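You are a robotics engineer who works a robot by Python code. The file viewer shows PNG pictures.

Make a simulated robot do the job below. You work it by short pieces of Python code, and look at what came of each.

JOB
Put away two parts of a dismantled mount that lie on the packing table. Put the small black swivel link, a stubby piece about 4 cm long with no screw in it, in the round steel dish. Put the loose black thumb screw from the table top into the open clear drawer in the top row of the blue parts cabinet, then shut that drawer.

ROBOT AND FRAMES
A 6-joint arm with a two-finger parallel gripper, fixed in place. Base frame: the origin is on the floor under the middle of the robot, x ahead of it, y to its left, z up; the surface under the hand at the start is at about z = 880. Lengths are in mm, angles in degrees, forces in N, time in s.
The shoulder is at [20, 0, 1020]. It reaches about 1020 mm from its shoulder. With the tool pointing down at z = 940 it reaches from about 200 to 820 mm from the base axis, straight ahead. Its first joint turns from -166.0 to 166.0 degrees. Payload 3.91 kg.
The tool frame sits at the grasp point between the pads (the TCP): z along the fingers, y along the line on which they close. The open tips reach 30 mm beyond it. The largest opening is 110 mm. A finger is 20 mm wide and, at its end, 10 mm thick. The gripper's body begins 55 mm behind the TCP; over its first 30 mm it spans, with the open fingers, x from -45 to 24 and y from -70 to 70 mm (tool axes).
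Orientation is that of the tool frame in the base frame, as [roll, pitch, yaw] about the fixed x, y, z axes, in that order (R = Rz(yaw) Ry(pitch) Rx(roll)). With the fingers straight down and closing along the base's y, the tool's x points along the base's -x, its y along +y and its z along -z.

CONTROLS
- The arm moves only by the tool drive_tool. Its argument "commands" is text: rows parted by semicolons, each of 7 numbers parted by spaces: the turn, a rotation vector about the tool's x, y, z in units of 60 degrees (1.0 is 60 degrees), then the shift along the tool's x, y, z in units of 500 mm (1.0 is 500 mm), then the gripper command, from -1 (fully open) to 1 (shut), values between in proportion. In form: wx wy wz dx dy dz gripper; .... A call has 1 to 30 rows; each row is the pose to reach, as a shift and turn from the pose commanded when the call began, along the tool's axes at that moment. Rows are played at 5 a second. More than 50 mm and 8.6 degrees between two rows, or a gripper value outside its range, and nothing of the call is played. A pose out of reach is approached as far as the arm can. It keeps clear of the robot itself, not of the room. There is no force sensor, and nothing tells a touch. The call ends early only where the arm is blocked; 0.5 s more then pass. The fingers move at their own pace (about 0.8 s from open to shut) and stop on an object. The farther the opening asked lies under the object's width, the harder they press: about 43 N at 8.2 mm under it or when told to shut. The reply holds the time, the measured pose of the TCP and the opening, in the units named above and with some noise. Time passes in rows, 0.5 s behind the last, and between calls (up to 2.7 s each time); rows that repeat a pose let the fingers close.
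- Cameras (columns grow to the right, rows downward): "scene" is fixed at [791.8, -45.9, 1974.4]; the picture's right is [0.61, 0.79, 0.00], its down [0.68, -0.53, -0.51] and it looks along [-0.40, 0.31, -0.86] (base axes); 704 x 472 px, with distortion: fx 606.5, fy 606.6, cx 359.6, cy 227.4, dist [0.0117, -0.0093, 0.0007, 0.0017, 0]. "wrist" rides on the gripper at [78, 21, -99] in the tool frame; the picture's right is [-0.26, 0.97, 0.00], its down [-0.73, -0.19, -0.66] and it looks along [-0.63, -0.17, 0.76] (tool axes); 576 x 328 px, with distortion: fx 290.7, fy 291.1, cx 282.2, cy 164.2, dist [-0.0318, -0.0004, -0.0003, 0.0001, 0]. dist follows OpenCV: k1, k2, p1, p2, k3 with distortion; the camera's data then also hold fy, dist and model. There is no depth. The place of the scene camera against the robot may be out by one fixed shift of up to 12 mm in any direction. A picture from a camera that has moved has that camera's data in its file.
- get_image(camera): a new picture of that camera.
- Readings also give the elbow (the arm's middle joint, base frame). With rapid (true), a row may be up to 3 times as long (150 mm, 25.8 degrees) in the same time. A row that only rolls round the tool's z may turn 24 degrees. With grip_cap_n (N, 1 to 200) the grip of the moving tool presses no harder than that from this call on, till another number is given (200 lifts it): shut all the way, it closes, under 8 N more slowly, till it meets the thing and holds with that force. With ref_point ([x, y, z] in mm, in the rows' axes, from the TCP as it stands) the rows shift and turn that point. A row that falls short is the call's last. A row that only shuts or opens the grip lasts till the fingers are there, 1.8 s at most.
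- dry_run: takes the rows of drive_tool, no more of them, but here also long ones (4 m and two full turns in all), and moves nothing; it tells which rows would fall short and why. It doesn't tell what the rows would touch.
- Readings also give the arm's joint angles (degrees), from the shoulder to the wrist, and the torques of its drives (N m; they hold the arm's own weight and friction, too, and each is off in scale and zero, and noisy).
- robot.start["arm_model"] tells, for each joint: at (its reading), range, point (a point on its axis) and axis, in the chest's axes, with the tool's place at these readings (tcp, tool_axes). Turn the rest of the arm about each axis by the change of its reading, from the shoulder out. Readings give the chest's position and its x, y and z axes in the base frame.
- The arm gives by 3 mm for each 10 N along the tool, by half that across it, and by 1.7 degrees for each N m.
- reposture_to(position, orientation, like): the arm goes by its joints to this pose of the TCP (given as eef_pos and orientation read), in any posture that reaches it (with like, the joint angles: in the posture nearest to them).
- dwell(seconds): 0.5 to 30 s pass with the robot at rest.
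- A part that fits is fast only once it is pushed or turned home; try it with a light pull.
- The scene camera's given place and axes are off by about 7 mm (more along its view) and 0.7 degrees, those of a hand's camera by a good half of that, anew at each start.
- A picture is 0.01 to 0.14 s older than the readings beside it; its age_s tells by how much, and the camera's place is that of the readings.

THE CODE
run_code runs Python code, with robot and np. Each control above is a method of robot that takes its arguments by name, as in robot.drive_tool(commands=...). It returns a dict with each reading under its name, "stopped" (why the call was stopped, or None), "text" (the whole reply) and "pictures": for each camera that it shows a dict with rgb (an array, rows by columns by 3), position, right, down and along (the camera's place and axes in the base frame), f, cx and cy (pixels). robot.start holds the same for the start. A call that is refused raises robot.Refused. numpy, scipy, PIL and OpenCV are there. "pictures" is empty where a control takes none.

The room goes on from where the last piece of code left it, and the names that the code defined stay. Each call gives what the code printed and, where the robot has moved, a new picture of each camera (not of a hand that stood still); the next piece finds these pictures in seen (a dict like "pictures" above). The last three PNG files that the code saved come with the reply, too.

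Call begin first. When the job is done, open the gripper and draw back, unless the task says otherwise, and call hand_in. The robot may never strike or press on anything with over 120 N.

Request:
begin()

```text
The code runs in /workdir/runs/start0.
time_s: 0.0
eef_pos: [367.3, 20.1, 1359.4]
orientation: [179.9, 0.1, 180.0]
width: 110.1
joint angles: [-3.0, -0.4, 0.0, 68.0, 0.1, 112.3, 3.1]
joint torques: [-0.38, -8.2, -0.52, -9.69, -0.02, 0.0, 0.03]
elbow: [-14.3, -1.3, 1438.9]
chest position: [-1.6, -0.5, 1020.0]
chest axes: [[1.0, 0.0, 0.0], [0.0, 1.0, 0.0], [0.0, 0.0, 1.0]]
at 0 s; pictures: scene, wrist
```

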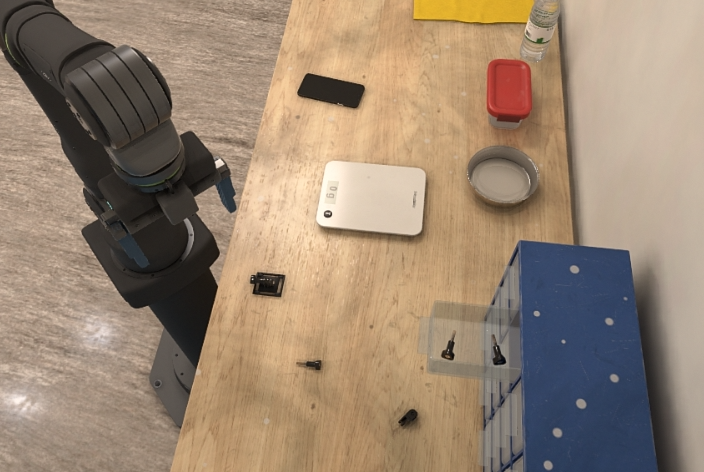

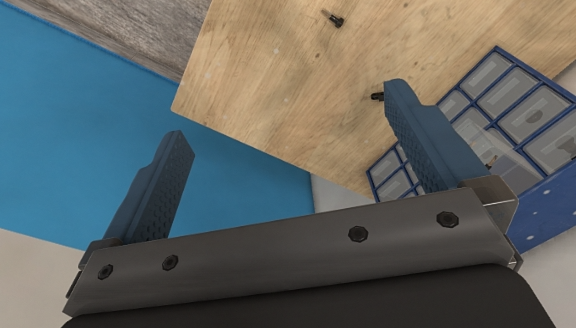

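```python
import cv2
from PIL import Image
s=robot.start
for k,v in s.items():
    if k not in('pictures',): print(k, v)
for c,p in s['pictures'].items():
    print(c,{k:v for k,v in p.items() if k!='rgb'})
im=Image.fromarray(s['pictures']['scene']['rgb'])
im.crop((230,250,560,472)).resize((1320,888),Image.LANCZOS).save('a.png')
im.resize((1408,944),Image.LANCZOS).save('b.png')
Image.fromarray(s['pictures']['wrist']['rgb']).resize((1440,820),Image.LANCZOS).save('c.png')
```

```text
stopped None
text time_s: 0.0
eef_pos: [367.3, 20.1, 1359.4]
orientation: [179.9, 0.1, 180.0]
width: 110.1
joint angles: [-3.0, -0.4, 0.0, 68.0, 0.1, 112.3, 3.1]
joint torques: [-0.38, -8.2, -0.52, -9.69, -0.02, 0.0, 0.03]
elbow: [-14.3, -1.3, 1438.9]
chest position: [-1.6, -0.5, 1020.0]
chest axes: [[1.0, 0.0, 0.0], [0.0, 1.0, 0.0], [0.0, 0.0, 1.0]]
time_s 0.0
eef_pos [367.3, 20.1, 1359.4]
orientation [179.9, 0.1, 180.0]
width 110.1
joint angles [-3.0, -0.4, 0.0, 68.0, 0.1, 112.3, 3.1]
joint torques [-0.38, -8.2, -0.52, -9.69, -0.02, 0.0, 0.03]
elbow [-14.3, -1.3, 1438.9]
chest position [-1.6, -0.5, 1020.0]
chest axes [[1.0, 0.0, 0.0], [0.0, 1.0, 0.0], [0.0, 0.0, 1.0]]
arm_model {'at': [-3.05, -0.41, 0.0, 68.04, 0.1, 112.3, 3.09], 'range': [[-164.0, 164.0], [-84.0, 118.0], [0.0, 0.0], [2.0, 152.0], [-164.0, 164.0], [-115.0, 115.0], [-172.0, 172.0]], 'point': [[20.0, 0.0, -170.0], [20.0, 0.0, 0.0], [19.1, 0.0, 126.0], [-13.0, -1.8, 419.8], [116.6, 5.1, 440.8], [367.8, 18.5, 544.3], [367.9, 18.6, 474.3]], 'axis': [[0.0, 0.0, -1.0], [-0.0532, 0.9986, 0.0], [0.0, 0.0, 0.0], [-0.0532, 0.9986, 0.0], [0.9234, 0.0492, 0.3806], [-0.0539, 0.9985, 0.0017], [0.0011, 0.0017, -1.0]], 'slides': [False, False, False, False, False, False, False], 'tcp': [368.0, 18.9, 339.3], 'tool_axes': [[-1.0, 0.0001, -0.0011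], [0.0001, 1.0, 0.0017], [0.0011, 0.0017, -1.0]]}
scene {'position': array([ 791.8,  -45.9, 1974.4]), 'right': array([0.614 , 0.7893, 0.    ]), 'down': array([ 0.6811, -0.5299, -0.5053]), 'along': array([-0.3988,  0.3102, -0.863 ]), 'f': 606.5, 'cx': 359.6, 'cy': 227.4, 'fy': 606.6, 'dist': array([ 0.0117, -0.0093,  0.0007,  0.0017,  0.    ]), 'model': 'radial', 'age_s': 0.026}
wrist {'position': array([ 289.2,   40.4, 1458.1]), 'right': array([0.2572, 0.9664, 0.002 ]), 'down': array([ 0.7282, -0.1952,  0.6569]), 'along': array([ 0.6353, -0.1674, -0.754 ]), 'f': 290.7, 'cx': 282.2, 'cy': 164.2, 'fy': 291.1, 'dist': array([-0.0318, -0.0004, -0.0003,  0.0001,  0.    ]), 'model': 'radial', 'age_s': 0.053}
at 0 s; pictures: a.png, b.png, c.png
```

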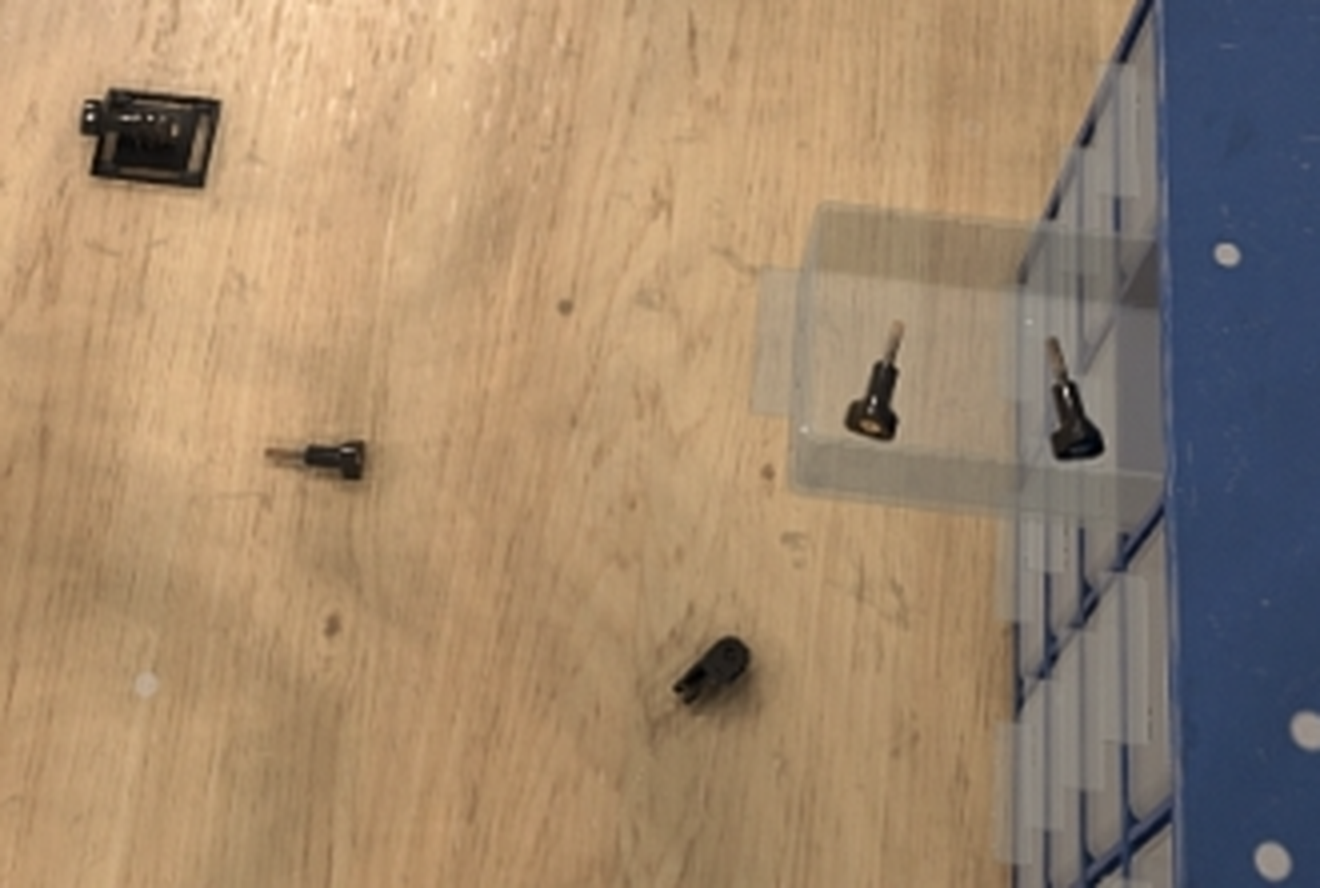

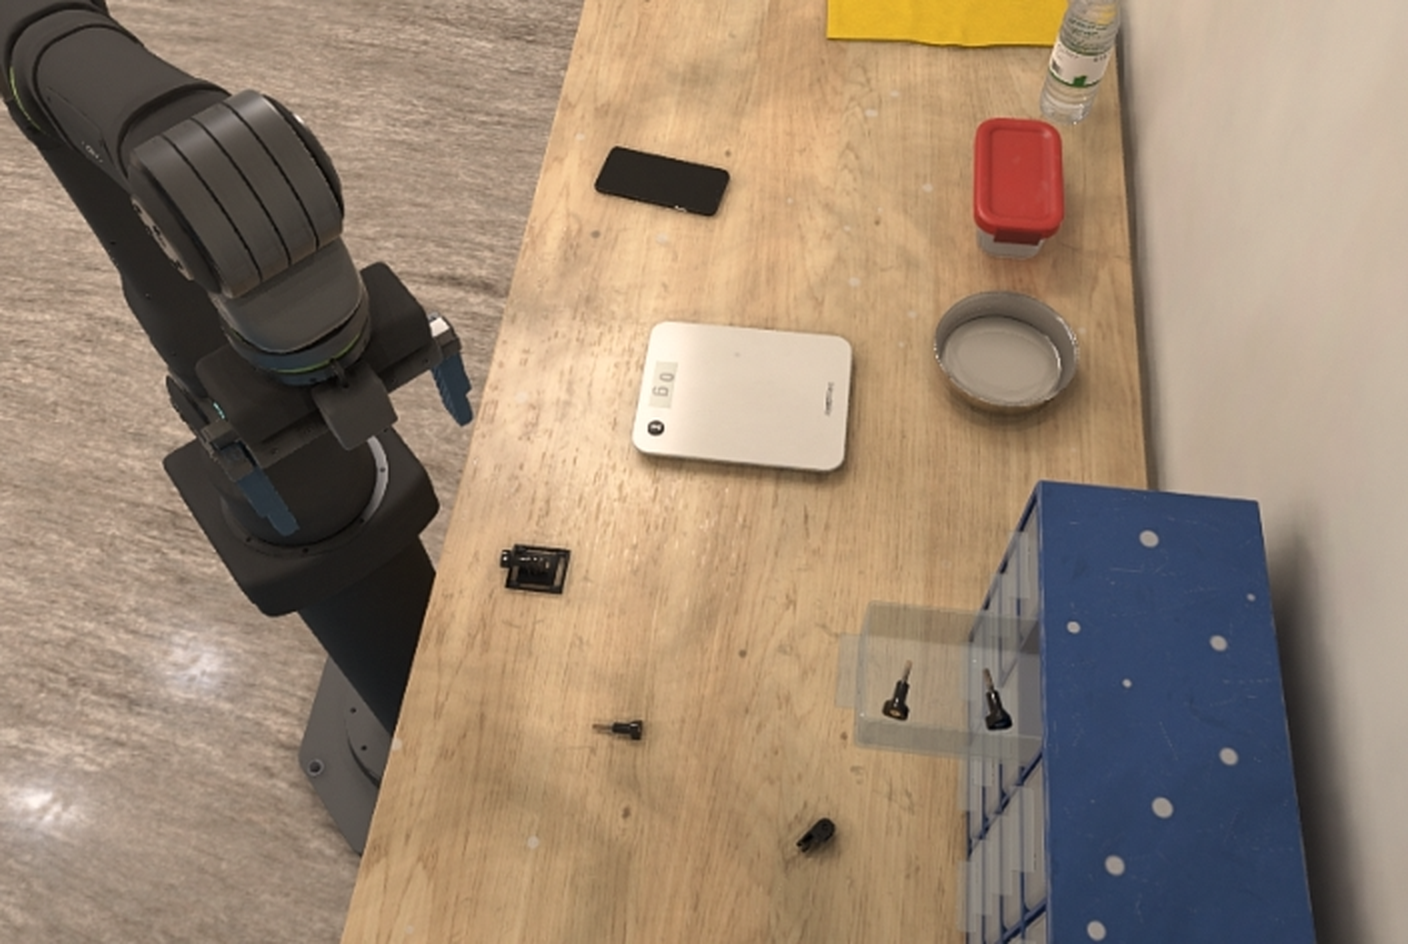

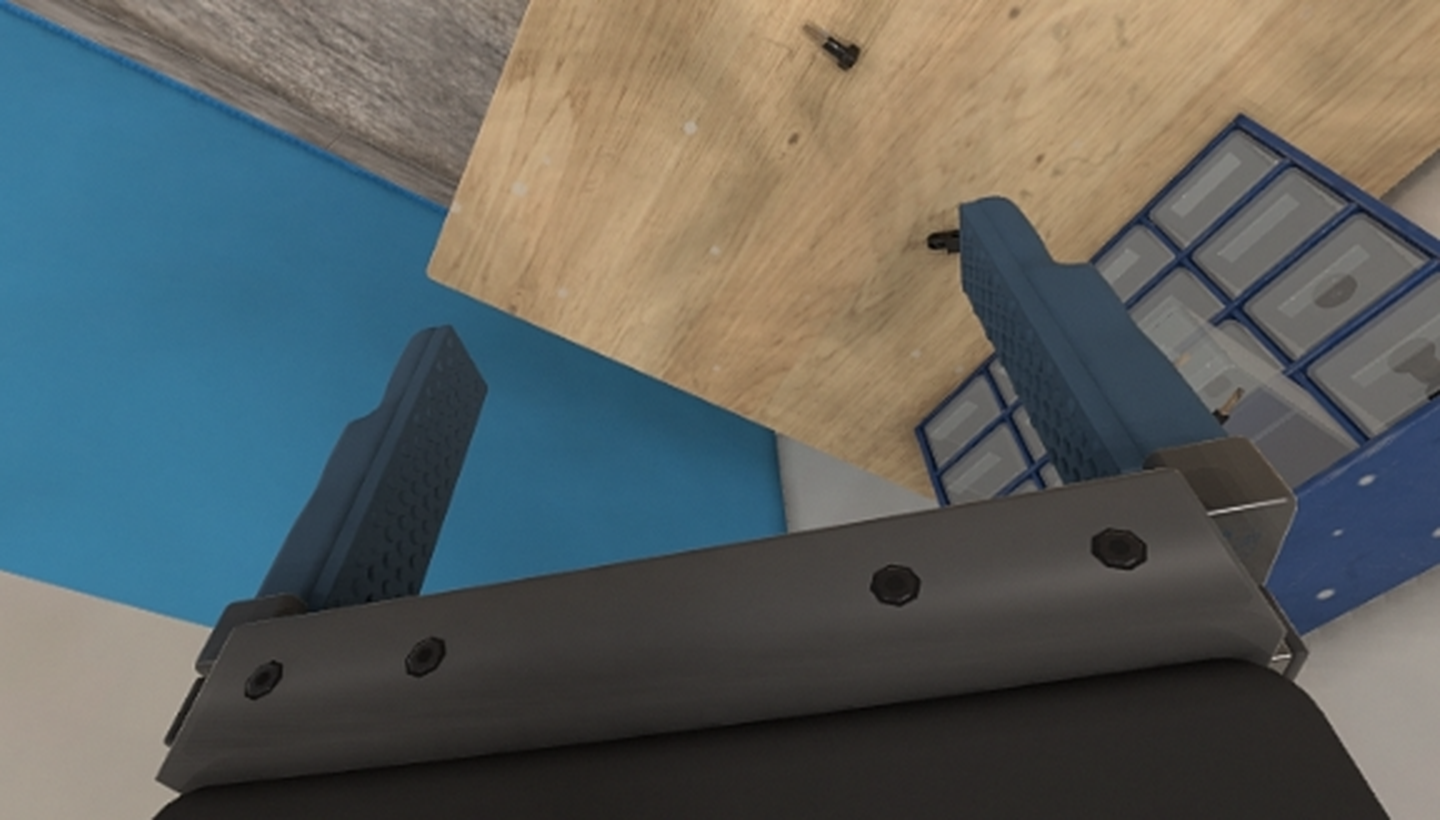

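```python
from scipy.spatial.transform import Rotation as Rot
def K(p): return np.array([[p['f'],0,p['cx']],[0,p['fy'],p['cy']],[0,0,1.]])
def Rc(p):
    M=np.array([p['right'],p['down'],p['along']],float).T
    U,_,Vt=np.linalg.svd(M); return U@Vt
def ray(p,u,v):
    n=cv2.undistortPoints(np.array([[[u,v]]],float),K(p),np.array(p['dist'],float))[0,0]
    d=Rc(p)@np.array([n[0],n[1],1.]); return np.array(p['position'],float), d/np.linalg.norm(d)
def onz(p,u,v,z):
    o,d=ray(p,u,v); return o+d*(z-o[2])/d[2]
def proj(p,X):
    X=np.atleast_2d(np.array(X,float)); c=(X-np.array(p['position']))@Rc(p)
    uv,_=cv2.projectPoints(c,np.zeros(3),np.zeros(3),K(p),np.array(p['dist'],float)); return uv[:,0]
def tri(obs):
    A=np.zeros((3,3));b=np.zeros(3);rs=[]
    for p,u,v in obs:
        o,d=ray(p,u,v);M=np.eye(3)-np.outer(d,d);A+=M;b+=M@o;rs.append((o,M))
    X=np.linalg.solve(A,b); return X,[round(float(np.linalg.norm(M@(X-o))),1) for o,M in rs]
np.set_printoptions(precision=1,suppress=True)
S0=s['pictures']['scene'];W0=s['pictures']['wrist']
for n,(u,v) in dict(link=(408,417),screw=(313,365),screwtip=(297,364),dish=(502,180),mount=(267,285),scale=(372,198),tedge1=(291,0),tedge2=(171,472),cabfoot=(484.5,320),cabfoot2=(484,470)).items():
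    print(n,onz(S0,u,v,885))
print(tri([(S0,317,365),(W0,338.5,22.5)]))
print('knot',tri([(S0,371.3,326.7),(W0,406,5)]))
print('knot2',tri([(S0,313,406.3),(W0,317.6,55.6)]))
print('spot',tri([(S0,266.5,421),(W0,276,51)]))
print('knot3',tri([(S0,422,368),(W0,416,63.5)]))
print('cabfoot',tri([(S0,484.5,319),(W0,496,46)]))
```

```text
link [645.  175.8 885. ]
screw [466.8  98.4 885. ]
screwtip [447.2  76.2 885. ]
dish [384.2 663.9 885. ]
mount [280.  120.8 885. ]
scale [247.1 411.5 885. ]
tedge1 [-378.5  632.3  885. ]
tedge2 [ 469.3 -197.4  885. ]
cabfoot [596.1 408.1 885. ]
cabfoot2 [789.7 220.4 885. ]
(array([467.7, 105. , 872.8]), [0.9, 0.9])
knot (array([469.7, 231.6, 868.1]), [1.7, 1.7])
knot2 (array([522.7,  55.6, 865.5]), [1.0, 1.0])
spot (array([492.3, -24.7, 864. ]), [0.7, 0.7])
knot3 (array([590.8, 254.7, 866. ]), [3.1, 3.1])
cabfoot (array([592.4, 413.7, 867. ]), [3.2, 3.2])
at 0 s; pictures: none, as the robot has not moved
```

```python
def vert(p,u,v,xy):
    o,d=ray(p,u,v); t=((np.array(xy)-o[:2])@d[:2])/(d[:2]@d[:2]); X=o+t*d; return X, np.linalg.norm(X[:2]-xy)
foot=onz(S0,484.5,319,868); print(foot, onz(S0,484,470,868))
print(vert(S0,520,241,foot[:2]))
zt=vert(S0,520,241,foot[:2])[0][2]
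U=np.array([0.695,0.719,0]);T=np.array([0.719,-0.695,0])
def ut(X): X=np.array(X)-foot; return np.array([X@U,X@T,X[2]+foot[2]])
for n,(u,v,z) in dict(topFL=(520,241,zt),topBL=(629,250,zt),topF=(526,470,zt),dFL=(435.5,300.5,zt-8),dFR=(428.5,372,zt-8),dBL=(519,310,zt-8),dBR=(520,378,zt-8),link=(408,417,876),screw=(313,365,874),dish=(504,174,915)).items():
    X=onz(S0,u,v,z); print(n,X,ut(X))

def Rof(o): return Rot.from_euler('xyz',o,degrees=True).as_matrix()
cur={'p':np.array(s['eef_pos'],float),'R':Rof(s['orientation']),'g':-1.0}
last=s
def rows_for(way,p0,R0,g0,step=35,astep=7):
    rows=[];p,R,g=p0,R0,g0
    for (p1,R1,g1) in way:
        p1=np.array(p1,float)
        rv=Rot.from_matrix(R.T@R1).as_rotvec()
        n=max(1,int(np.ceil(max(np.linalg.norm(p1-p)/step,np.degrees(np.linalg.norm(rv))/astep))))
        for i in range(1,n+1):
            a=i/n; rows.append((p+a*(p1-p),R@Rot.from_rotvec(a*rv).as_matrix(),g1))
        p,R,g=p1,R1,g1
    return rows
def txt(rows,p0,R0):
    out=[]
    for p,R,g in rows:
        w=np.degrees(Rot.from_matrix(R0.T@R).as_rotvec())/60; d=R0.T@(p-p0)/500
        out.append(' '.join('%.5f'%x for x in [*w,*d,g]))
    return '; '.join(out)
def show(r):
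    print('t',r['time_s'],'pos',r['eef_pos'],'ori',r['orientation'],'w',r['width'],'stopped',r['stopped'],'\n q',r['joint angles'],'tau',r['joint torques'],'elbow',r['elbow'])
def play(rows,quiet=False,**kw):
    global last
    for i in range(0,len(rows),30):
        ch=rows[i:i+30]
        r=robot.drive_tool(commands=txt(ch,cur['p'],cur['R']),**kw); last=r
        cur['p'],cur['R'],cur['g']=ch[-1]
        e=np.linalg.norm(np.array(r['eef_pos'])-cur['p'])
        if r['stopped'] or e>8:
            print('!!',e,r['text']); cur['p']=np.array(r['eef_pos'],float); cur['R']=Rof(r['orientation']); return r
    if not quiet: show(r)
    return r
def go(p=None,R=None,g=None,step=35,astep=7,**kw):
    p=cur['p'] if p is None else p; R=cur['R'] if R is None else R; g=cur['g'] if g is None else g
    return play(rows_for([(p,R,g)],cur['p'],cur['R'],cur['g'],step,astep),**kw)
def dry(way):
    rows=[(np.array(p,float),R,g) for p,R,g in way]
    r=robot.dry_run(commands=txt(rows,cur['p'],cur['R'])); print(r['text']); return r
def Rdown(yaw,tilt=0):
    # yaw: heading of tool -x in base; tilt>0 : fingers lean toward that heading
    R=Rot.from_euler('z',yaw,degrees=True).as_matrix()@np.diag([-1.,1,-1])
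    return R@Rot.from_euler('y',-tilt,degrees=True).as_matrix()
def gw(w): return float(np.clip(1-2*w/110,-1,1))
print(Rdown(0,20).round(2).tolist())
dry([([400,60,1200],Rdown(0),-1)])
```

```text
[591.5 416.6 868. ] [789.7 224.5 868. ]
(array([ 589.9,  415.9, 1177.7]), np.float64(1.8062601421758662))
topFL [ 589.9  415.9 1177.7] [  -1.7   -0.7 1177.7]
topBL [ 699.6  532.2 1177.7] [ 158.2   -2.7 1177.7]
topF [ 821.8  189.6 1177.7] [  -3.1  323.3 1177.7]
dFL [ 582.7  254.7 1169.7] [-122.6  106.1 1169.7]
dFR [ 655.   178.  1169.7] [-127.4  211.4 1169.7]
dBL [ 666.3  338.6 1169.7] [  -4.1  107.9 1169.7]
dBR [ 736.1  269.4 1169.7] [  -5.4  206.2 1169.7]
link [643.8 177.6 876. ] [-135.5  203.6  876. ]
screw [463.5  99.8 874. ] [-316.7  128.1  874. ]
dish [387.  658.7 915. ] [  31.9 -315.4  915. ]
[[-0.94, 0.0, 0.34], [0.0, 1.0, 0.0], [-0.34, 0.0, -0.94]]
every row is in reach
at 0 s; pictures: scene, wrist
```

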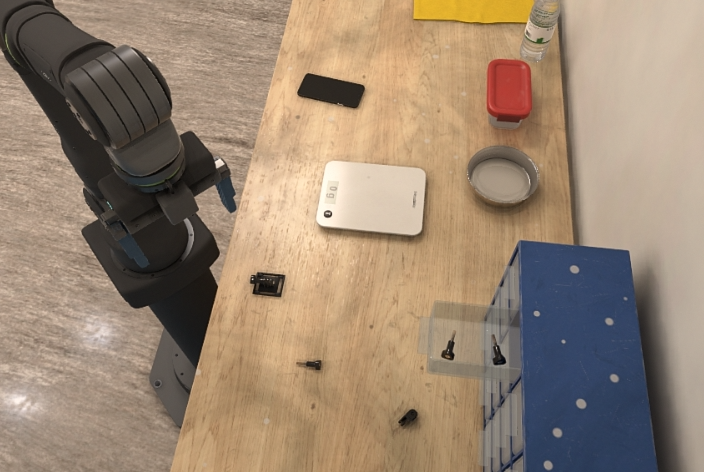

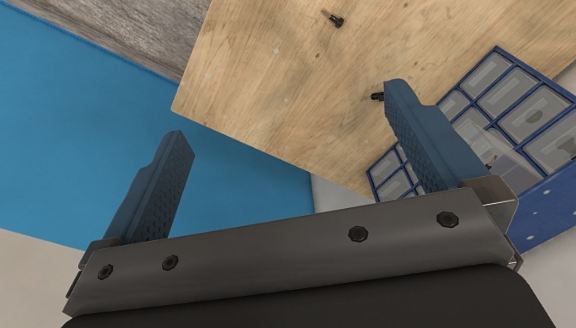

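```python
Rt0=Rof(s['orientation']);pt0=np.array(s['eef_pos'])
CAMR=Rt0.T@Rc(W0);CAMP=Rt0.T@(W0['position']-pt0);print(CAMP,CAMR.round(3).tolist())
def camat(p,R):
    M=R@CAMR; d=dict(W0); d.update(position=np.array(p)+R@CAMP,right=M[:,0],down=M[:,1],along=M[:,2]); return d
link=np.array([645,178,876.]);screw=np.array([466,102,874.])
for p,yaw in [((430,70,1150),15),((520,100,1020),20),((530,100,1020),40),((400,70,1000),20)]:
    print(p,yaw,proj(camat(p,Rdown(yaw)),[link,screw]),ut(p))
V={}
def snap(name):
    r=robot.get_image(camera='wrist'); V[name]=r['pictures']['wrist']; return V[name]
def crop(p,box,scale,fn,gamma=1.0):
    a=p['rgb']
    if gamma!=1: a=(255*(a/255.)**gamma).astype(np.uint8)
    im=Image.fromarray(a).crop(box); im=im.resize((im.width*scale,im.height*scale),Image.BICUBIC); im.save(fn)
go([430,70,1150],Rdown(25))
snap('a')
crop(V['a'],(0,0,576,328),2,'a.png')
```

```text
[ 77.9  20.5 -98.8] [[-0.257, -0.729, -0.634], [0.966, -0.194, -0.169], [0.0, -0.656, 0.755]]
(430, 70, 1150) 15 [[348.1 151.2]
 [308.1  37.1]] [-361.5  124.7 1150. ]
(520, 100, 1020) 20 [[342.4 164.9]
 [292.2 -34.5]] [-277.3  168.6 1020. ]
(530, 100, 1020) 40 [[301.9 168.8]
 [324.  -40.2]] [-270.4  175.8 1020. ]
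(400, 70, 1000) 20 [[346.5 243.6]
 [310.7 126.3]] [-382.3  103.2 1000. ]
t 1.9 pos [430.4, 68.7, 1149.0] ori [-179.9, -0.3, -154.8] w 110.1 stopped None 
 q [-9.6, 7.5, 0.0, 90.6, -0.2, 82.2, -15.5] tau [0.08, -12.85, -0.48, -9.79, 0.06, 0.01, -0.02] elbow [45.7, 4.7, 1441.1]
at 2 s; pictures: scene, wrist, a.png
```

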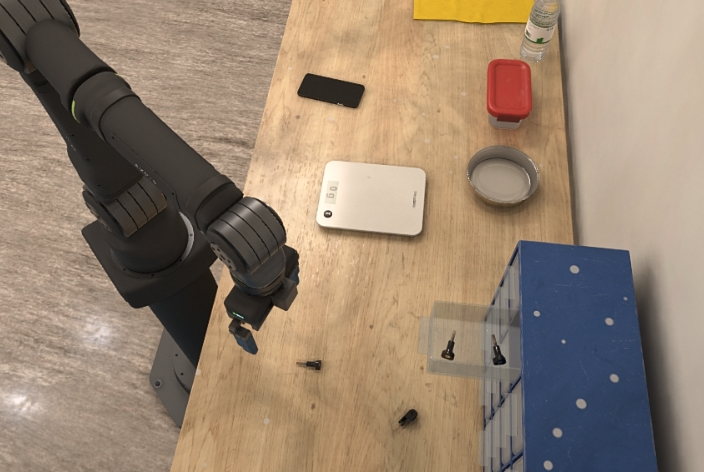

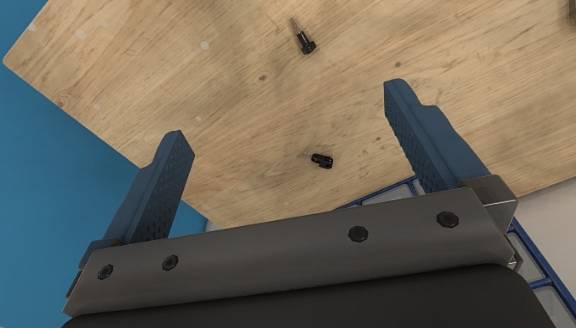

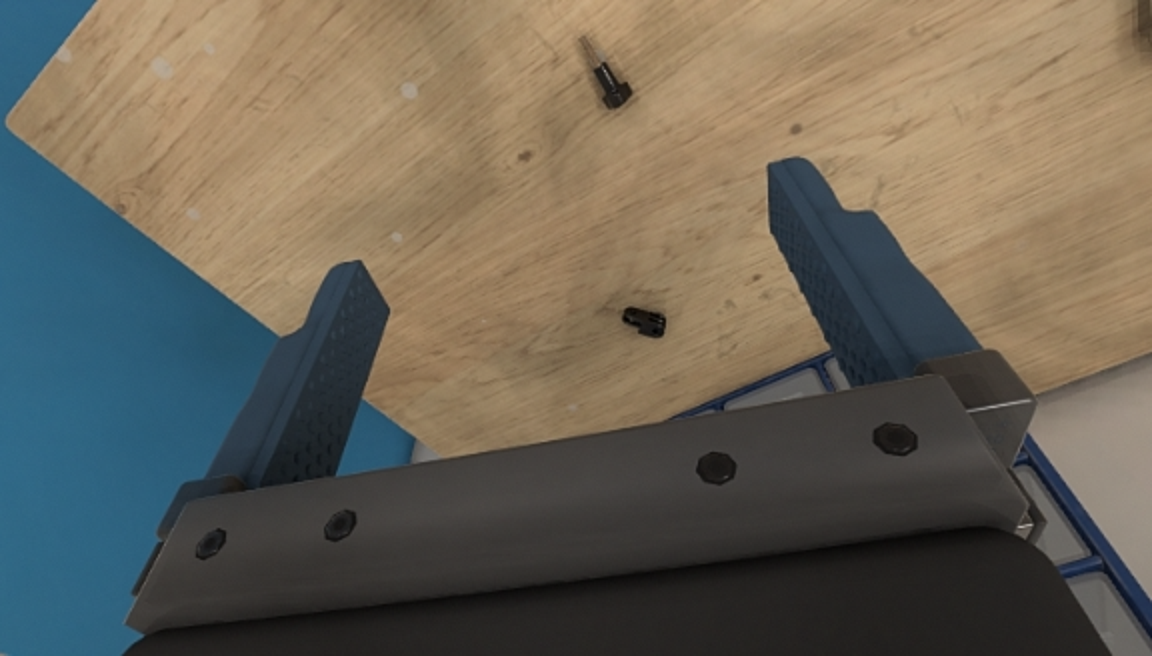

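```python
PO={}
def snap(name):
    robot.dwell(seconds=0.5)
    r=robot.get_image(camera='wrist'); V[name]=r['pictures']['wrist']; PO[name]=(cur['p'].copy(),cur['R'].copy()); return V[name]
go([430,70,980],Rdown(25)); snap('b')
go([530,100,1000],Rdown(40)); snap('c')
go([570,100,960],Rdown(50)); snap('d')
crop(V['b'],(0,0,576,328),2,'a.png');crop(V['c'],(0,0,576,328),2,'b.png');crop(V['d'],(200,60,400,220),6,'c.png',0.6)
```

```text
t 3.4 pos [429.6, 68.8, 979.8] ori [-179.9, -0.3, -154.9] w 110.1 stopped None 
 q [-9.7, 17.6, 0.0, 105.7, -0.2, 56.9, -15.3] tau [0.26, -14.95, -0.6, -8.35, 0.05, 0.13, -0.03] elbow [118.2, 18.5, 1427.8]
t 5.2 pos [530.9, 99.9, 998.9] ori [179.8, -0.2, -140.1] w 110.1 stopped None 
 q [-10.9, 28.3, 0.0, 87.2, 0.1, 64.7, -29.0] tau [-0.24, -20.37, -0.58, -8.64, -0.12, 0.08, 0.03] elbow [187.4, 33.4, 1405.3]
t 6.5 pos [569.5, 98.2, 959.7] ori [179.7, -0.2, -129.8] w 110.1 stopped None 
 q [-10.1, 35.8, 0.0, 82.2, 0.1, 62.4, -40.2] tau [-0.25, -23.91, -0.4, -8.39, -0.02, -0.01, 0.06] elbow [237.9, 37.5, 1378.6]
at 7 s; pictures: scene, wrist, a.png, b.png, c.png
```

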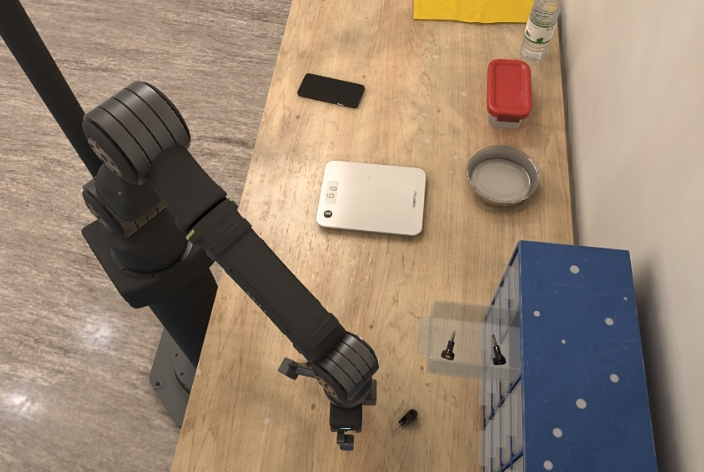

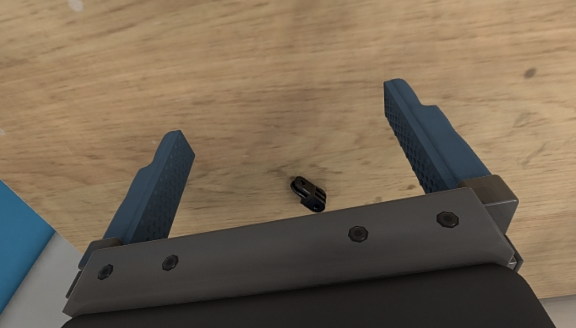

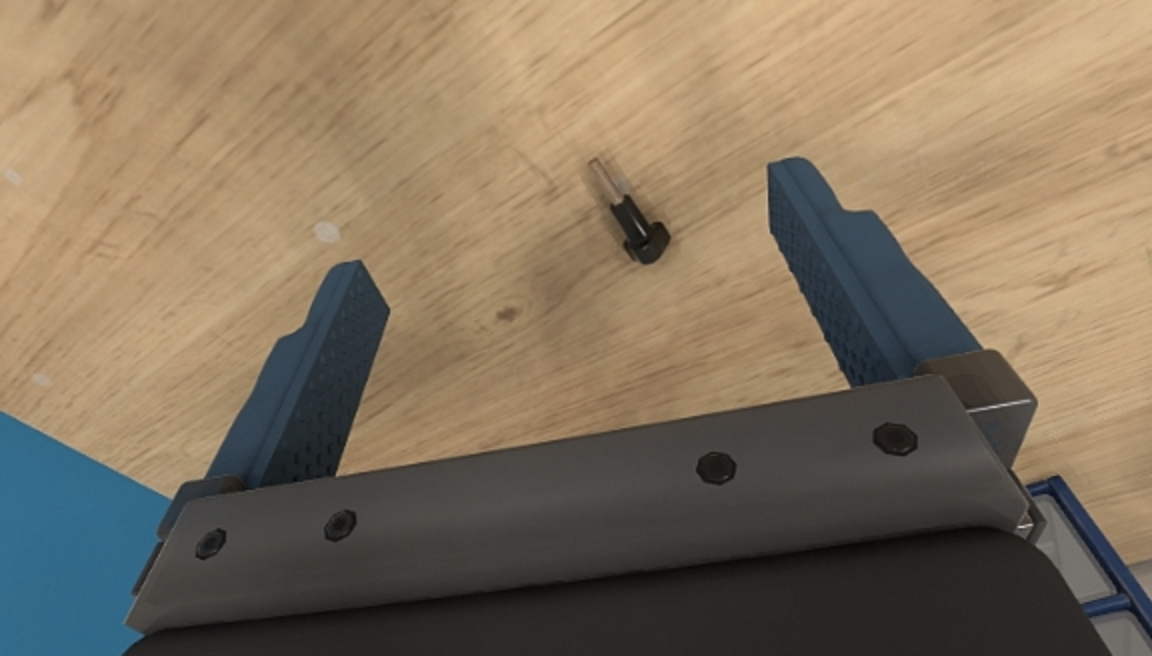

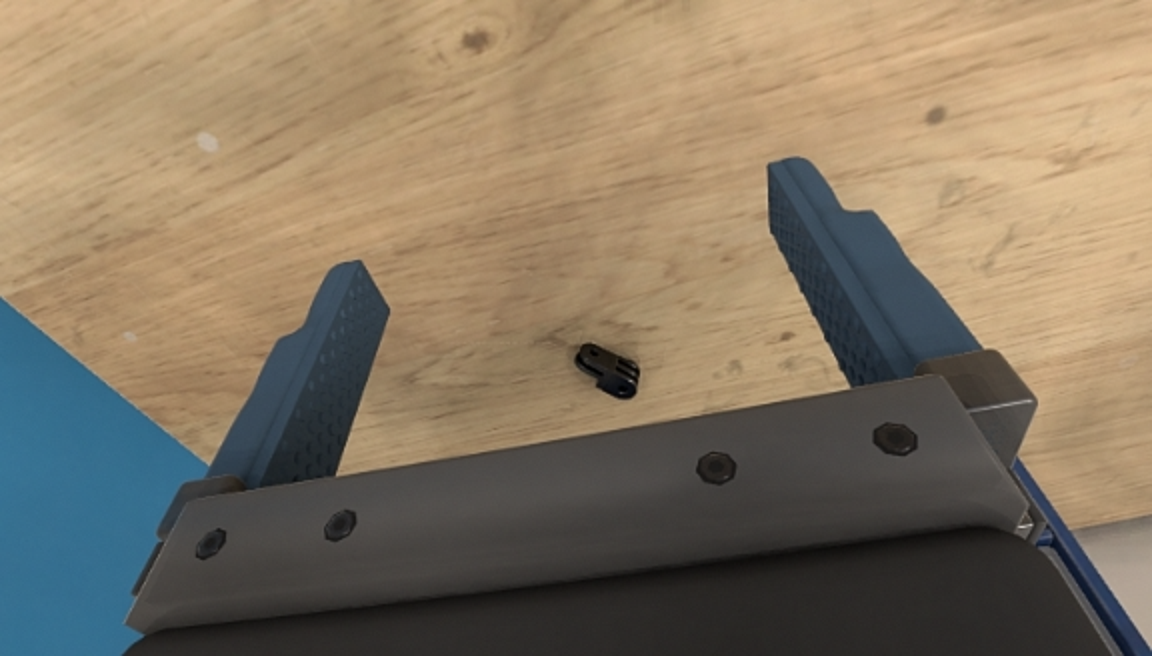

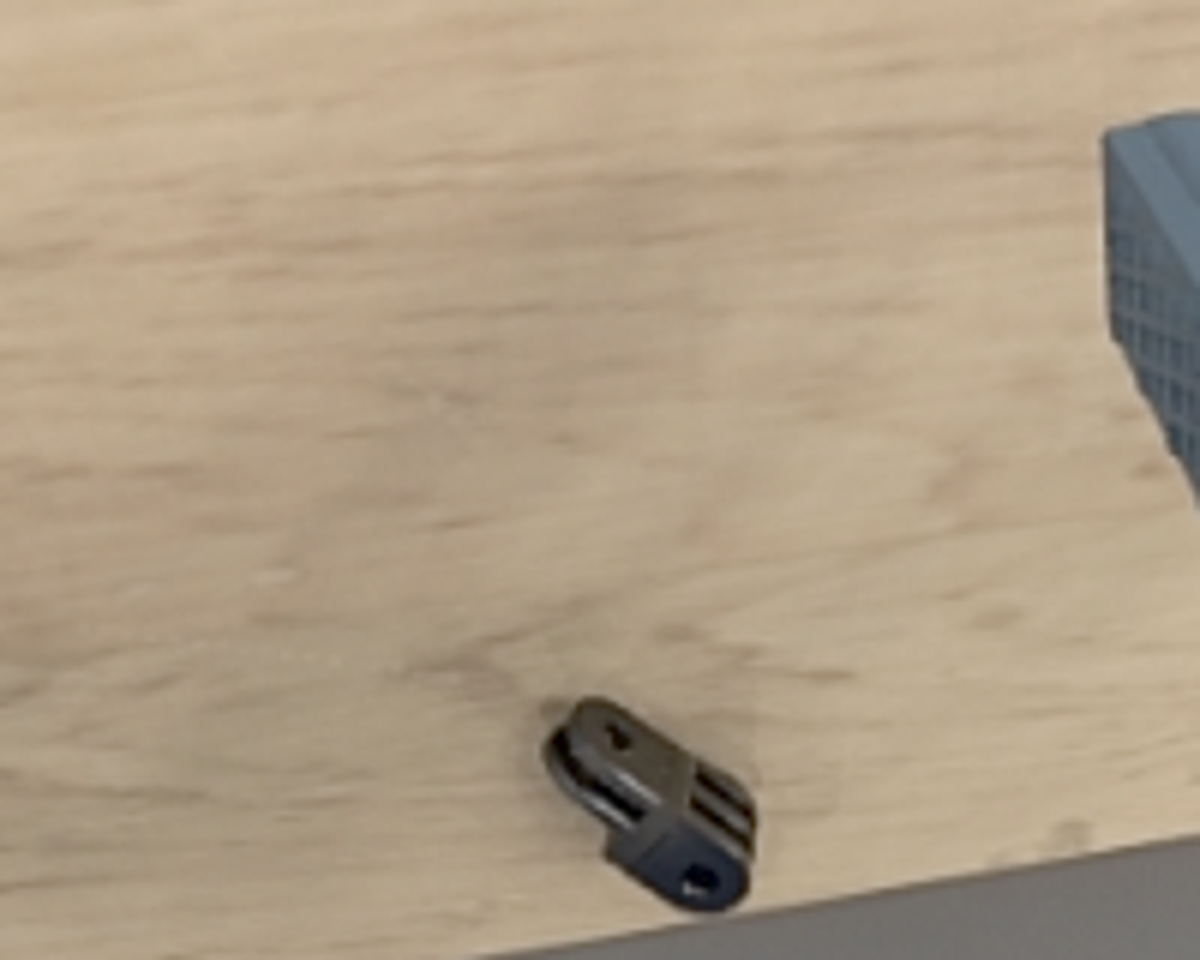

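```python
go([560,70,990],Rdown(90),quiet=True); snap('e')
go([500,60,1050],Rdown(70,-15),quiet=True); snap('f')
go([560,10,1020],Rdown(120,-10),quiet=True); snap('g')
go([480,110,1010],Rdown(0,-10),quiet=False); snap('h')
V['0']=W0
mask=np.full((328,576),255,np.uint8)
cv2.fillPoly(mask,[np.array([[55,328],[70,240],[100,215],[135,160],[165,122],[186,122],[202,155],[185,226],[415,188],[378,120],[378,74],[410,72],[445,100],[490,168],[525,190],[530,260],[565,328]])],0)
sift=cv2.SIFT_create(contrastThreshold=0.008)
def feats(p,m=None):
    g=cv2.cvtColor(p['rgb'],cv2.COLOR_RGB2GRAY); g=cv2.resize(g,None,fx=2,fy=2,interpolation=cv2.INTER_CUBIC)
    k,d=sift.detectAndCompute(g,None if m is None else cv2.resize(m,None,fx=2,fy=2,interpolation=cv2.INTER_NEAREST))
    return np.array([(np.array(x.pt)+.5)/2-.5 for x in k]),d
# ortho-rectify each view onto z=870 and correlate patches
def ortho(p,z,x0=380,x1=760,y0=-80,y1=340,res=1.0,m=None):
    xs=np.arange(x0,x1,res);ys=np.arange(y0,y1,res);X,Y=np.meshgrid(xs,ys)
    P=np.c_[X.ravel(),Y.ravel(),np.full(X.size,z)]
    c=(P-np.array(p['position']))@Rc(p); ok=c[:,2]>20
    xn=c[:,0]/c[:,2];yn=c[:,1]/c[:,2];r2=xn**2+yn**2;k=p['dist'];f=1+k[0]*r2+k[1]*r2**2
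    u=(xn*f+2*k[2]*xn*yn+k[3]*(r2+2*xn**2))*p['f']+p['cx'];v=(yn*f+k[2]*(r2+2*yn**2)+2*k[3]*xn*yn)*p['fy']+p['cy']
    ok&=r2<2
    u=np.where(ok,u,-9).reshape(X.shape).astype(np.float32);v=np.where(ok,v,-9).reshape(X.shape).astype(np.float32)
    im=cv2.remap(p['rgb'],u,v,cv2.INTER_CUBIC)
    mm=cv2.remap(np.full(p['rgb'].shape[:2],255,np.uint8) if m is None else m,u,v,cv2.INTER_NEAREST)
    return im,mm,u,v
O={k:ortho(V[k],870,m=mask) for k in V}
ks=list(O)
Image.fromarray(np.vstack([np.hstack([O[k][0] for k in ks[i:i+3]]) for i in (0,3,6)])).save('a.png')
print(ks)
```

```text
t 17.3 pos [479.9, 107.8, 1009.2] ori [-179.9, -10.0, -179.9] w 110.1 stopped None 
 q [-12.4, 26.3, 0.0, 89.0, 2.1, 74.4, 11.6] tau [-0.1, -19.01, -0.56, -8.68, -0.01, 0.3, -0.02] elbow [177.2, 35.0, 1411.1]
['a', 'b', 'c', 'd', 'e', 'f', 'g', 'h', '0']
at 18 s; pictures: scene, wrist, a.png
```

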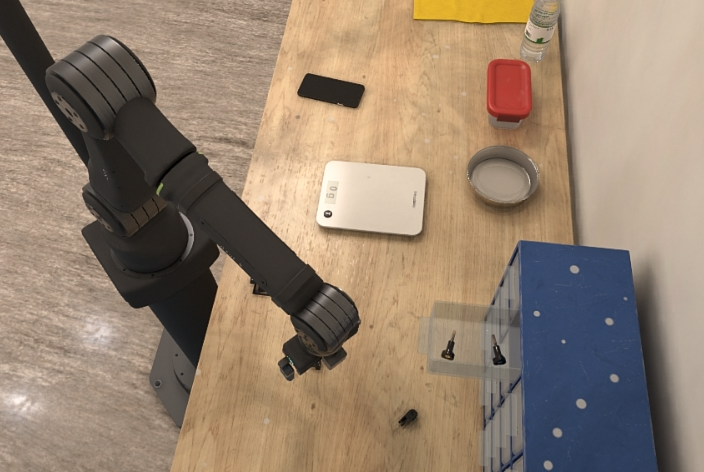

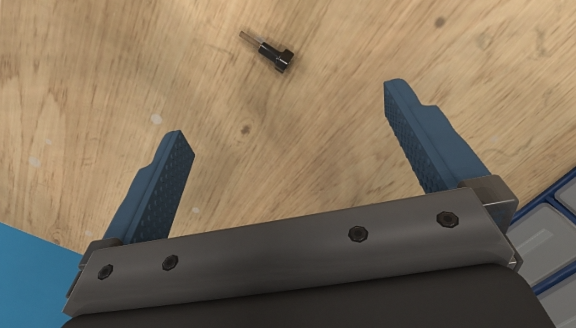

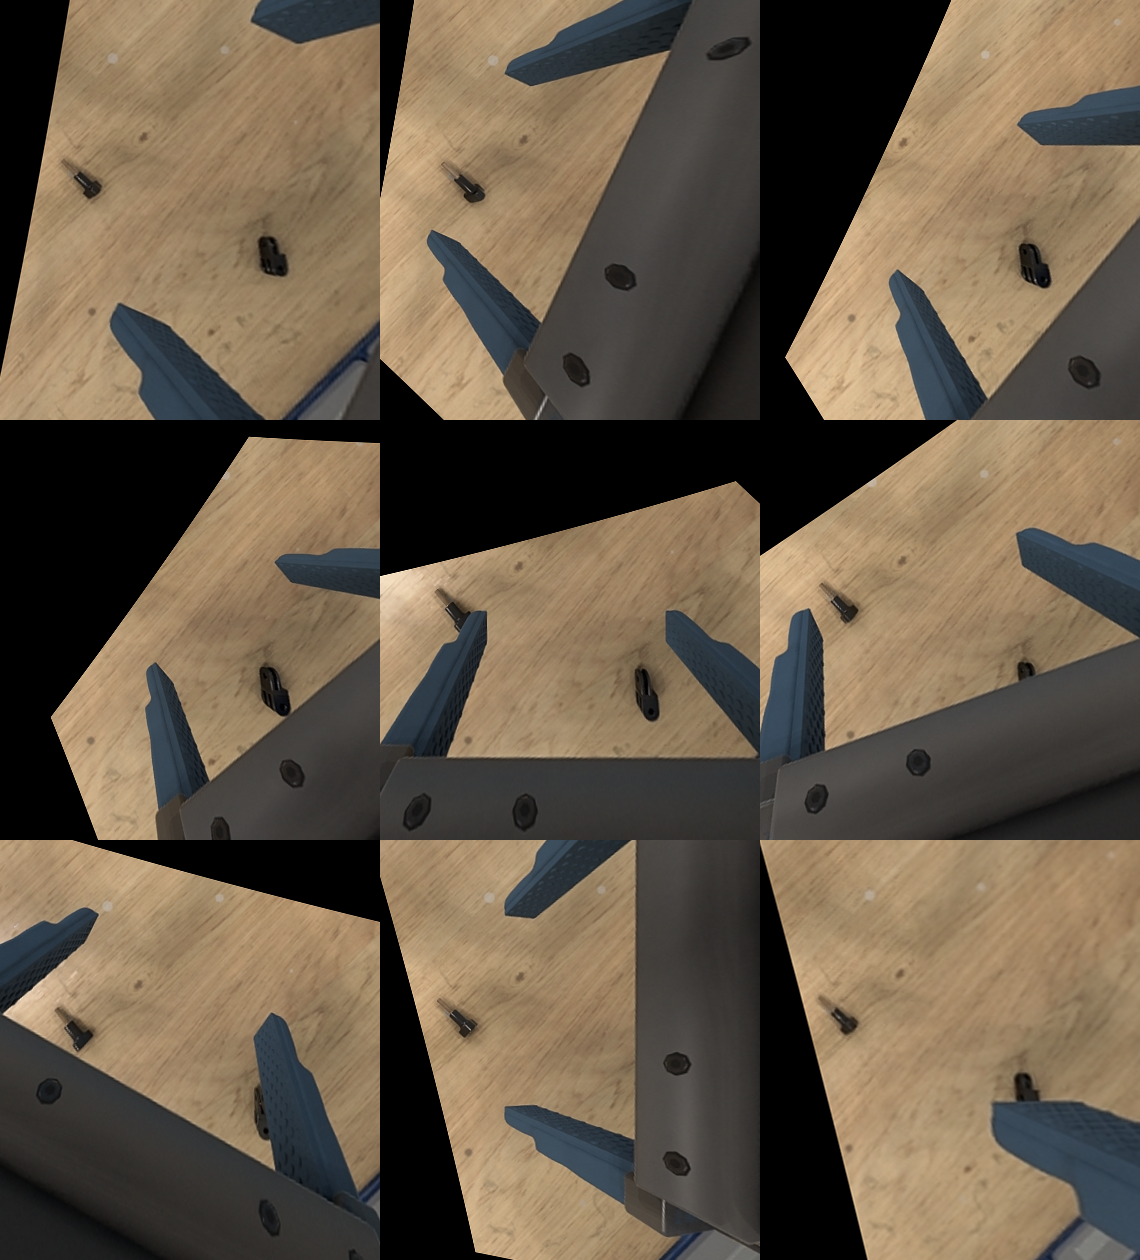

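```python
from scipy.optimize import least_squares
import itertools
def hp(im):
    g=cv2.cvtColor(im,cv2.COLOR_RGB2GRAY).astype(np.float32); return cv2.GaussianBlur(g,(0,0),1.0)-cv2.GaussianBlur(g,(0,0),6)
def prep(o):
    im,m,u,v=o; g=cv2.cvtColor(im,cv2.COLOR_RGB2GRAY)
    wood=(im[...,0].astype(int)-im[...,2]>20)&(g>70)&(m>0)
    return hp(im),cv2.erode(wood.astype(np.uint8),np.ones((11,11))),u,v
def match(A,B,h=16,sr=14):
    out=[]
    for y in range(h+sr,A[0].shape[0]-h-sr,16):
        for x in range(h+sr,A[0].shape[1]-h-sr,16):
            if not A[1][y-h:y+h+1,x-h:x+h+1].all() or not B[1][y-h:y+h+1,x-h:x+h+1].all(): continue
            c=cv2.matchTemplate(B[0][y-h-sr:y+h+sr+1,x-h-sr:x+h+sr+1],A[0][y-h:y+h+1,x-h:x+h+1],cv2.TM_CCOEFF_NORMED)
            j,i=np.unravel_index(c.argmax(),c.shape)
            if c[j,i]<0.8 or min(i,j)==0 or max(i,j)==2*sr: continue
            gx=(c[j,i+1]-c[j,i-1])/2;gy=(c[j+1,i]-c[j-1,i])/2
            H=np.array([[c[j,i+1]-2*c[j,i]+c[j,i-1],(c[j+1,i+1]-c[j+1,i-1]-c[j-1,i+1]+c[j-1,i-1])/4],[0,c[j+1,i]-2*c[j,i]+c[j-1,i]]]);H[1,0]=H[0,1]
            if np.linalg.eigvalsh(H).max()>-0.02: continue
            d=-np.linalg.solve(H,[gx,gy])
            if abs(d).max()>1.2: continue
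            xb,yb=float(x+i-sr+d[0]),float(y+j-sr+d[1])
            out.append((A[2][y,x],A[3][y,x],cv2.getRectSubPix(B[2],(1,1),(xb,yb))[0,0],cv2.getRectSubPix(B[3],(1,1),(xb,yb))[0,0]))
    return np.array(out)
V['S']=S0;O['S']=ortho(S0,870)
PR={k:prep(O[k]) for k in O}
M={}
for a,b in itertools.combinations(PR,2):
    m=match(PR[a],PR[b])
    if len(m)>=4: M[a,b]=m
print({k:len(v) for k,v in M.items()})
def norm(p,uv):
    n=cv2.undistortPoints(np.array(uv,float).reshape(-1,1,2),K(p),np.array(p['dist'],float))[:,0]; return np.c_[n,np.ones(len(n))]
MN={k:(norm(V[k[0]],m[:,:2]),norm(V[k[1]],m[:,2:])) for k,m in M.items()}
wk=[k for k in V if k!='S']
def pose(k,x):
    p=V[k];R=Rc(p);o=np.array(p['position'],float)
    if k=='S': return o+x[7:10],R@Rot.from_rotvec(np.radians(x[10:13])).as_matrix()
    i=13+6*wk.index(k)
    return o+R@x[0:3]+x[i:i+3],Rot.from_rotvec(np.radians(x[i+3:i+6])).as_matrix()@R@Rot.from_rotvec(np.radians(x[3:6])).as_matrix()
tipsT=np.array([[10,55,30],[-10,55,30],[10,-55,30],[-10,-55,30.]])
def res(x):
    r=[];P={k:pose(k,x) for k in V}
    for (a,b),(na,nb) in MN.items():
        X=[]
        for k,n in((a,na),(b,nb)):
            o,R=P[k];d=n@R.T;X.append((o+d*((x[6]-o[2])/d[:,2])[:,None])[:,:2])
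        r.append((X[0]-X[1]).ravel()/1.0)
    r+= [x[0:3]/3,x[3:6]/0.4,x[7:10]/8,x[10:13]/0.7,(x[13:].reshape(-1,6)/np.array([.5,.5,.5,.12,.12,.12])).ravel()]
    return np.concatenate(r)
x0=np.zeros(13+6*len(wk));x0[6]=870
sol=least_squares(res,x0,loss='soft_l1');xs=sol.x
print(xs[:13].round(2).tolist(),np.median(abs(sol.fun)));print(xs[13:].reshape(-1,6).round(2).tolist())
print(np.sqrt(np.diag(np.linalg.inv(sol.jac.T@sol.jac)))[:13].round(2).tolist())
def fix(p,x=None):
    x=xs if x is None else x
    q=dict(p);R=Rc(p);o=np.array(p['position'],float)
    if p['f']>500: o=o+x[7:10];R=R@Rot.from_rotvec(np.radians(x[10:13])).as_matrix()
    else: o=o+R@x[0:3];R=R@Rot.from_rotvec(np.radians(x[3:6])).as_matrix()
    q.update(position=o,right=R[:,0],down=R[:,1],along=R[:,2]);return q
c=camat([0,0,0],np.eye(3));print(proj(c,tipsT),proj(fix(c),tipsT))
crop(V['d'],(140,60,440,180),4,'a.png',0.7)
```

```text
{('a', 'b'): 49, ('a', 'c'): 88, ('a', 'd'): 56, ('a', 'e'): 89, ('a', 'f'): 104, ('a', 'g'): 103, ('a', 'h'): 68, ('a', '0'): 190, ('a', 'S'): 201, ('b', 'c'): 22, ('b', 'e'): 20, ('b', 'f'): 42, ('b', 'g'): 30, ('b', 'h'): 53, ('b', '0'): 54, ('b', 'S'): 73, ('c', 'd'): 53, ('c', 'e'): 53, ('c', 'f'): 82, ('c', 'g'): 49, ('c', 'h'): 38, ('c', '0'): 90, ('c', 'S'): 86, ('d', 'e'): 36, ('d', 'f'): 42, ('d', 'g'): 34, ('d', 'h'): 19, ('d', '0'): 62, ('d', 'S'): 50, ('e', 'f'): 46, ('e', 'g'): 54, ('e', 'h'): 31, ('e', '0'): 80, ('e', 'S'): 73, ('f', 'g'): 70, ('f', 'h'): 64, ('f', '0'): 125, ('f', 'S'): 95, ('g', 'h'): 52, ('g', '0'): 100, ('g', 'S'): 72, ('h', '0'): 94, ('h', 'S'): 101, ('0', 'S'): 175}
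[-1.14, 1.67, -11.93, -0.31, 0.63, -0.04, 882.84, -1.3, -0.22, -10.9, 0.59, 0.08, 0.46] 0.08085394654298825
[[-0.39, 0.12, 0.58, 0.12, 0.03, 0.1], [0.37, 0.04, -0.11, -0.02, -0.1, -0.01], [-0.13, -0.77, 0.18, -0.02, 0.0, 0.02], [-0.3, -0.33, -1.02, -0.04, 0.03, -0.09], [0.36, 0.08, 0.64, -0.01, -0.09, -0.03], [-0.61, 0.1, -0.05, 0.02, 0.09, -0.04], [0.09, 0.25, -0.12, 0.02, -0.07, 0.09], [0.25, 0.1, -0.15, -0.01, -0.04, 0.01], [0.2, 0.04, -0.06, 0.09, -0.0, -0.02]]
[0.62, 1.36, 1.96, 0.06, 0.12, 0.16, 2.34, 2.73, 2.34, 2.9, 0.12, 0.16, 0.17]
[[391.3  74.7]
 [392.2 110.9]
 [177.3 125.7]
 [194.2 154.2]] [[381.5  77.3]
 [382.7 110.5]
 [183.3 123.8]
 [198.5 150.5]]
at 18 s; pictures: a.png
```

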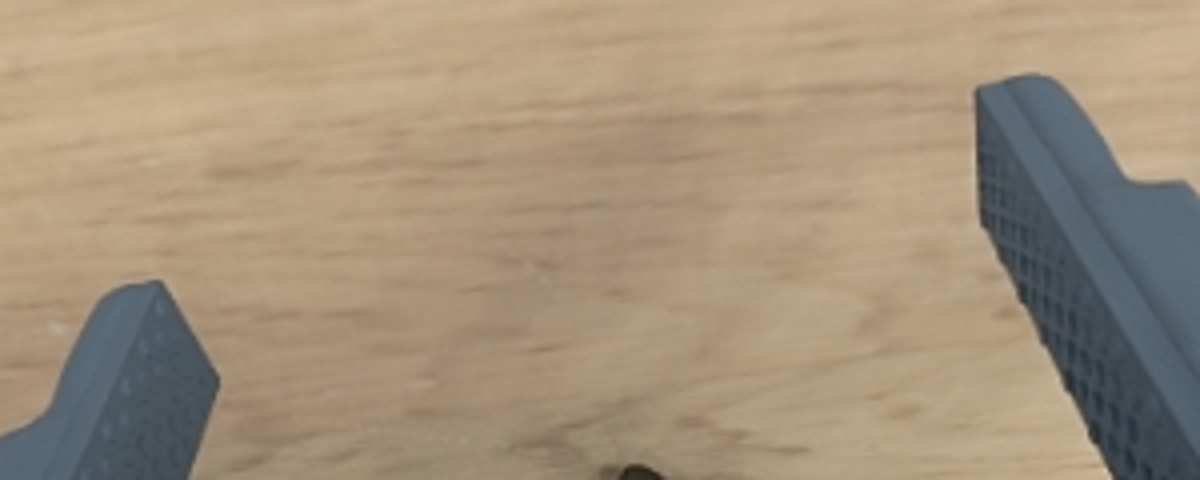

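```python
tipobs=np.array([[383.8,82.0],[384.8,115.0],[179.5,129.8],[194.3,154.5]])
c00=camat([0,0,0],np.eye(3))
def res2(y):
    x=y[:-2];t=tipsT.copy();t[:,0]*=y[-2]/10;t[:,2]=y[-1]
    return np.r_[res(x),((proj(fix(c00,x),t)-tipobs)/0.5).ravel(),(y[-2]-10)/1.,(y[-1]-30)/0.7]
sol2=least_squares(res2,np.r_[xs,10,30],loss='soft_l1');xs1=xs.copy();xs=sol2.x[:-2]
print(xs[:13].round(2).tolist(),sol2.x[-2:],sol2.fun[-10:],sol.cost,sol2.cost);print(xs[13:].reshape(-1,6).round(2).tolist())
print(np.sqrt(np.diag(np.linalg.inv(sol2.jac.T@sol2.jac)))[:13].round(2).tolist())
ZT=xs[6]
def fixk(k):
    o,R=pose(k,xs);q=dict(V[k]);q.update(position=o,right=R[:,0],down=R[:,1],along=R[:,2]);return q
ims=[]
for k in ['a','c','d','e','S']:
    row=[ortho(fixk(k),ZT+dz,610,680,140,210,0.25)[0] for dz in (0,8,16)]
    ims.append(np.vstack(row))
im=np.hstack(ims);im=(255*(im/255.)**0.55).astype(np.uint8);Image.fromarray(im).save('a.png')
```

```text
[-0.62, -1.41, -7.33, -0.31, 0.67, -0.07, 877.64, -1.77, 0.24, -17.26, 0.6, 0.08, 0.41] [ 9.5 29.5] [-0.   0.5 -0.  -1.   0.2 -0.8  0.8  1.3 -0.5 -0.7] 76.32837994223351 81.90878937146441
[[-0.64, -0.02, 0.55, 0.1, 0.04, 0.09], [0.11, -0.13, 0.01, -0.04, -0.08, -0.02], [-0.35, -1.05, 0.25, -0.03, 0.01, 0.01], [-0.43, -0.58, -0.9, -0.05, 0.04, -0.1], [0.71, -0.05, 0.68, -0.01, -0.11, -0.05], [-0.11, 0.83, -0.18, 0.07, 0.03, -0.04], [0.26, 1.17, -0.14, 0.06, -0.1, 0.07], [0.44, 0.1, -0.08, -0.02, -0.05, 0.01], [0.04, 0.05, -0.16, 0.09, 0.04, -0.03]]
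[0.31, 0.63, 0.79, 0.06, 0.1, 0.12, 1.06, 2.65, 2.28, 1.87, 0.12, 0.15, 0.13]
at 18 s; pictures: a.png
```

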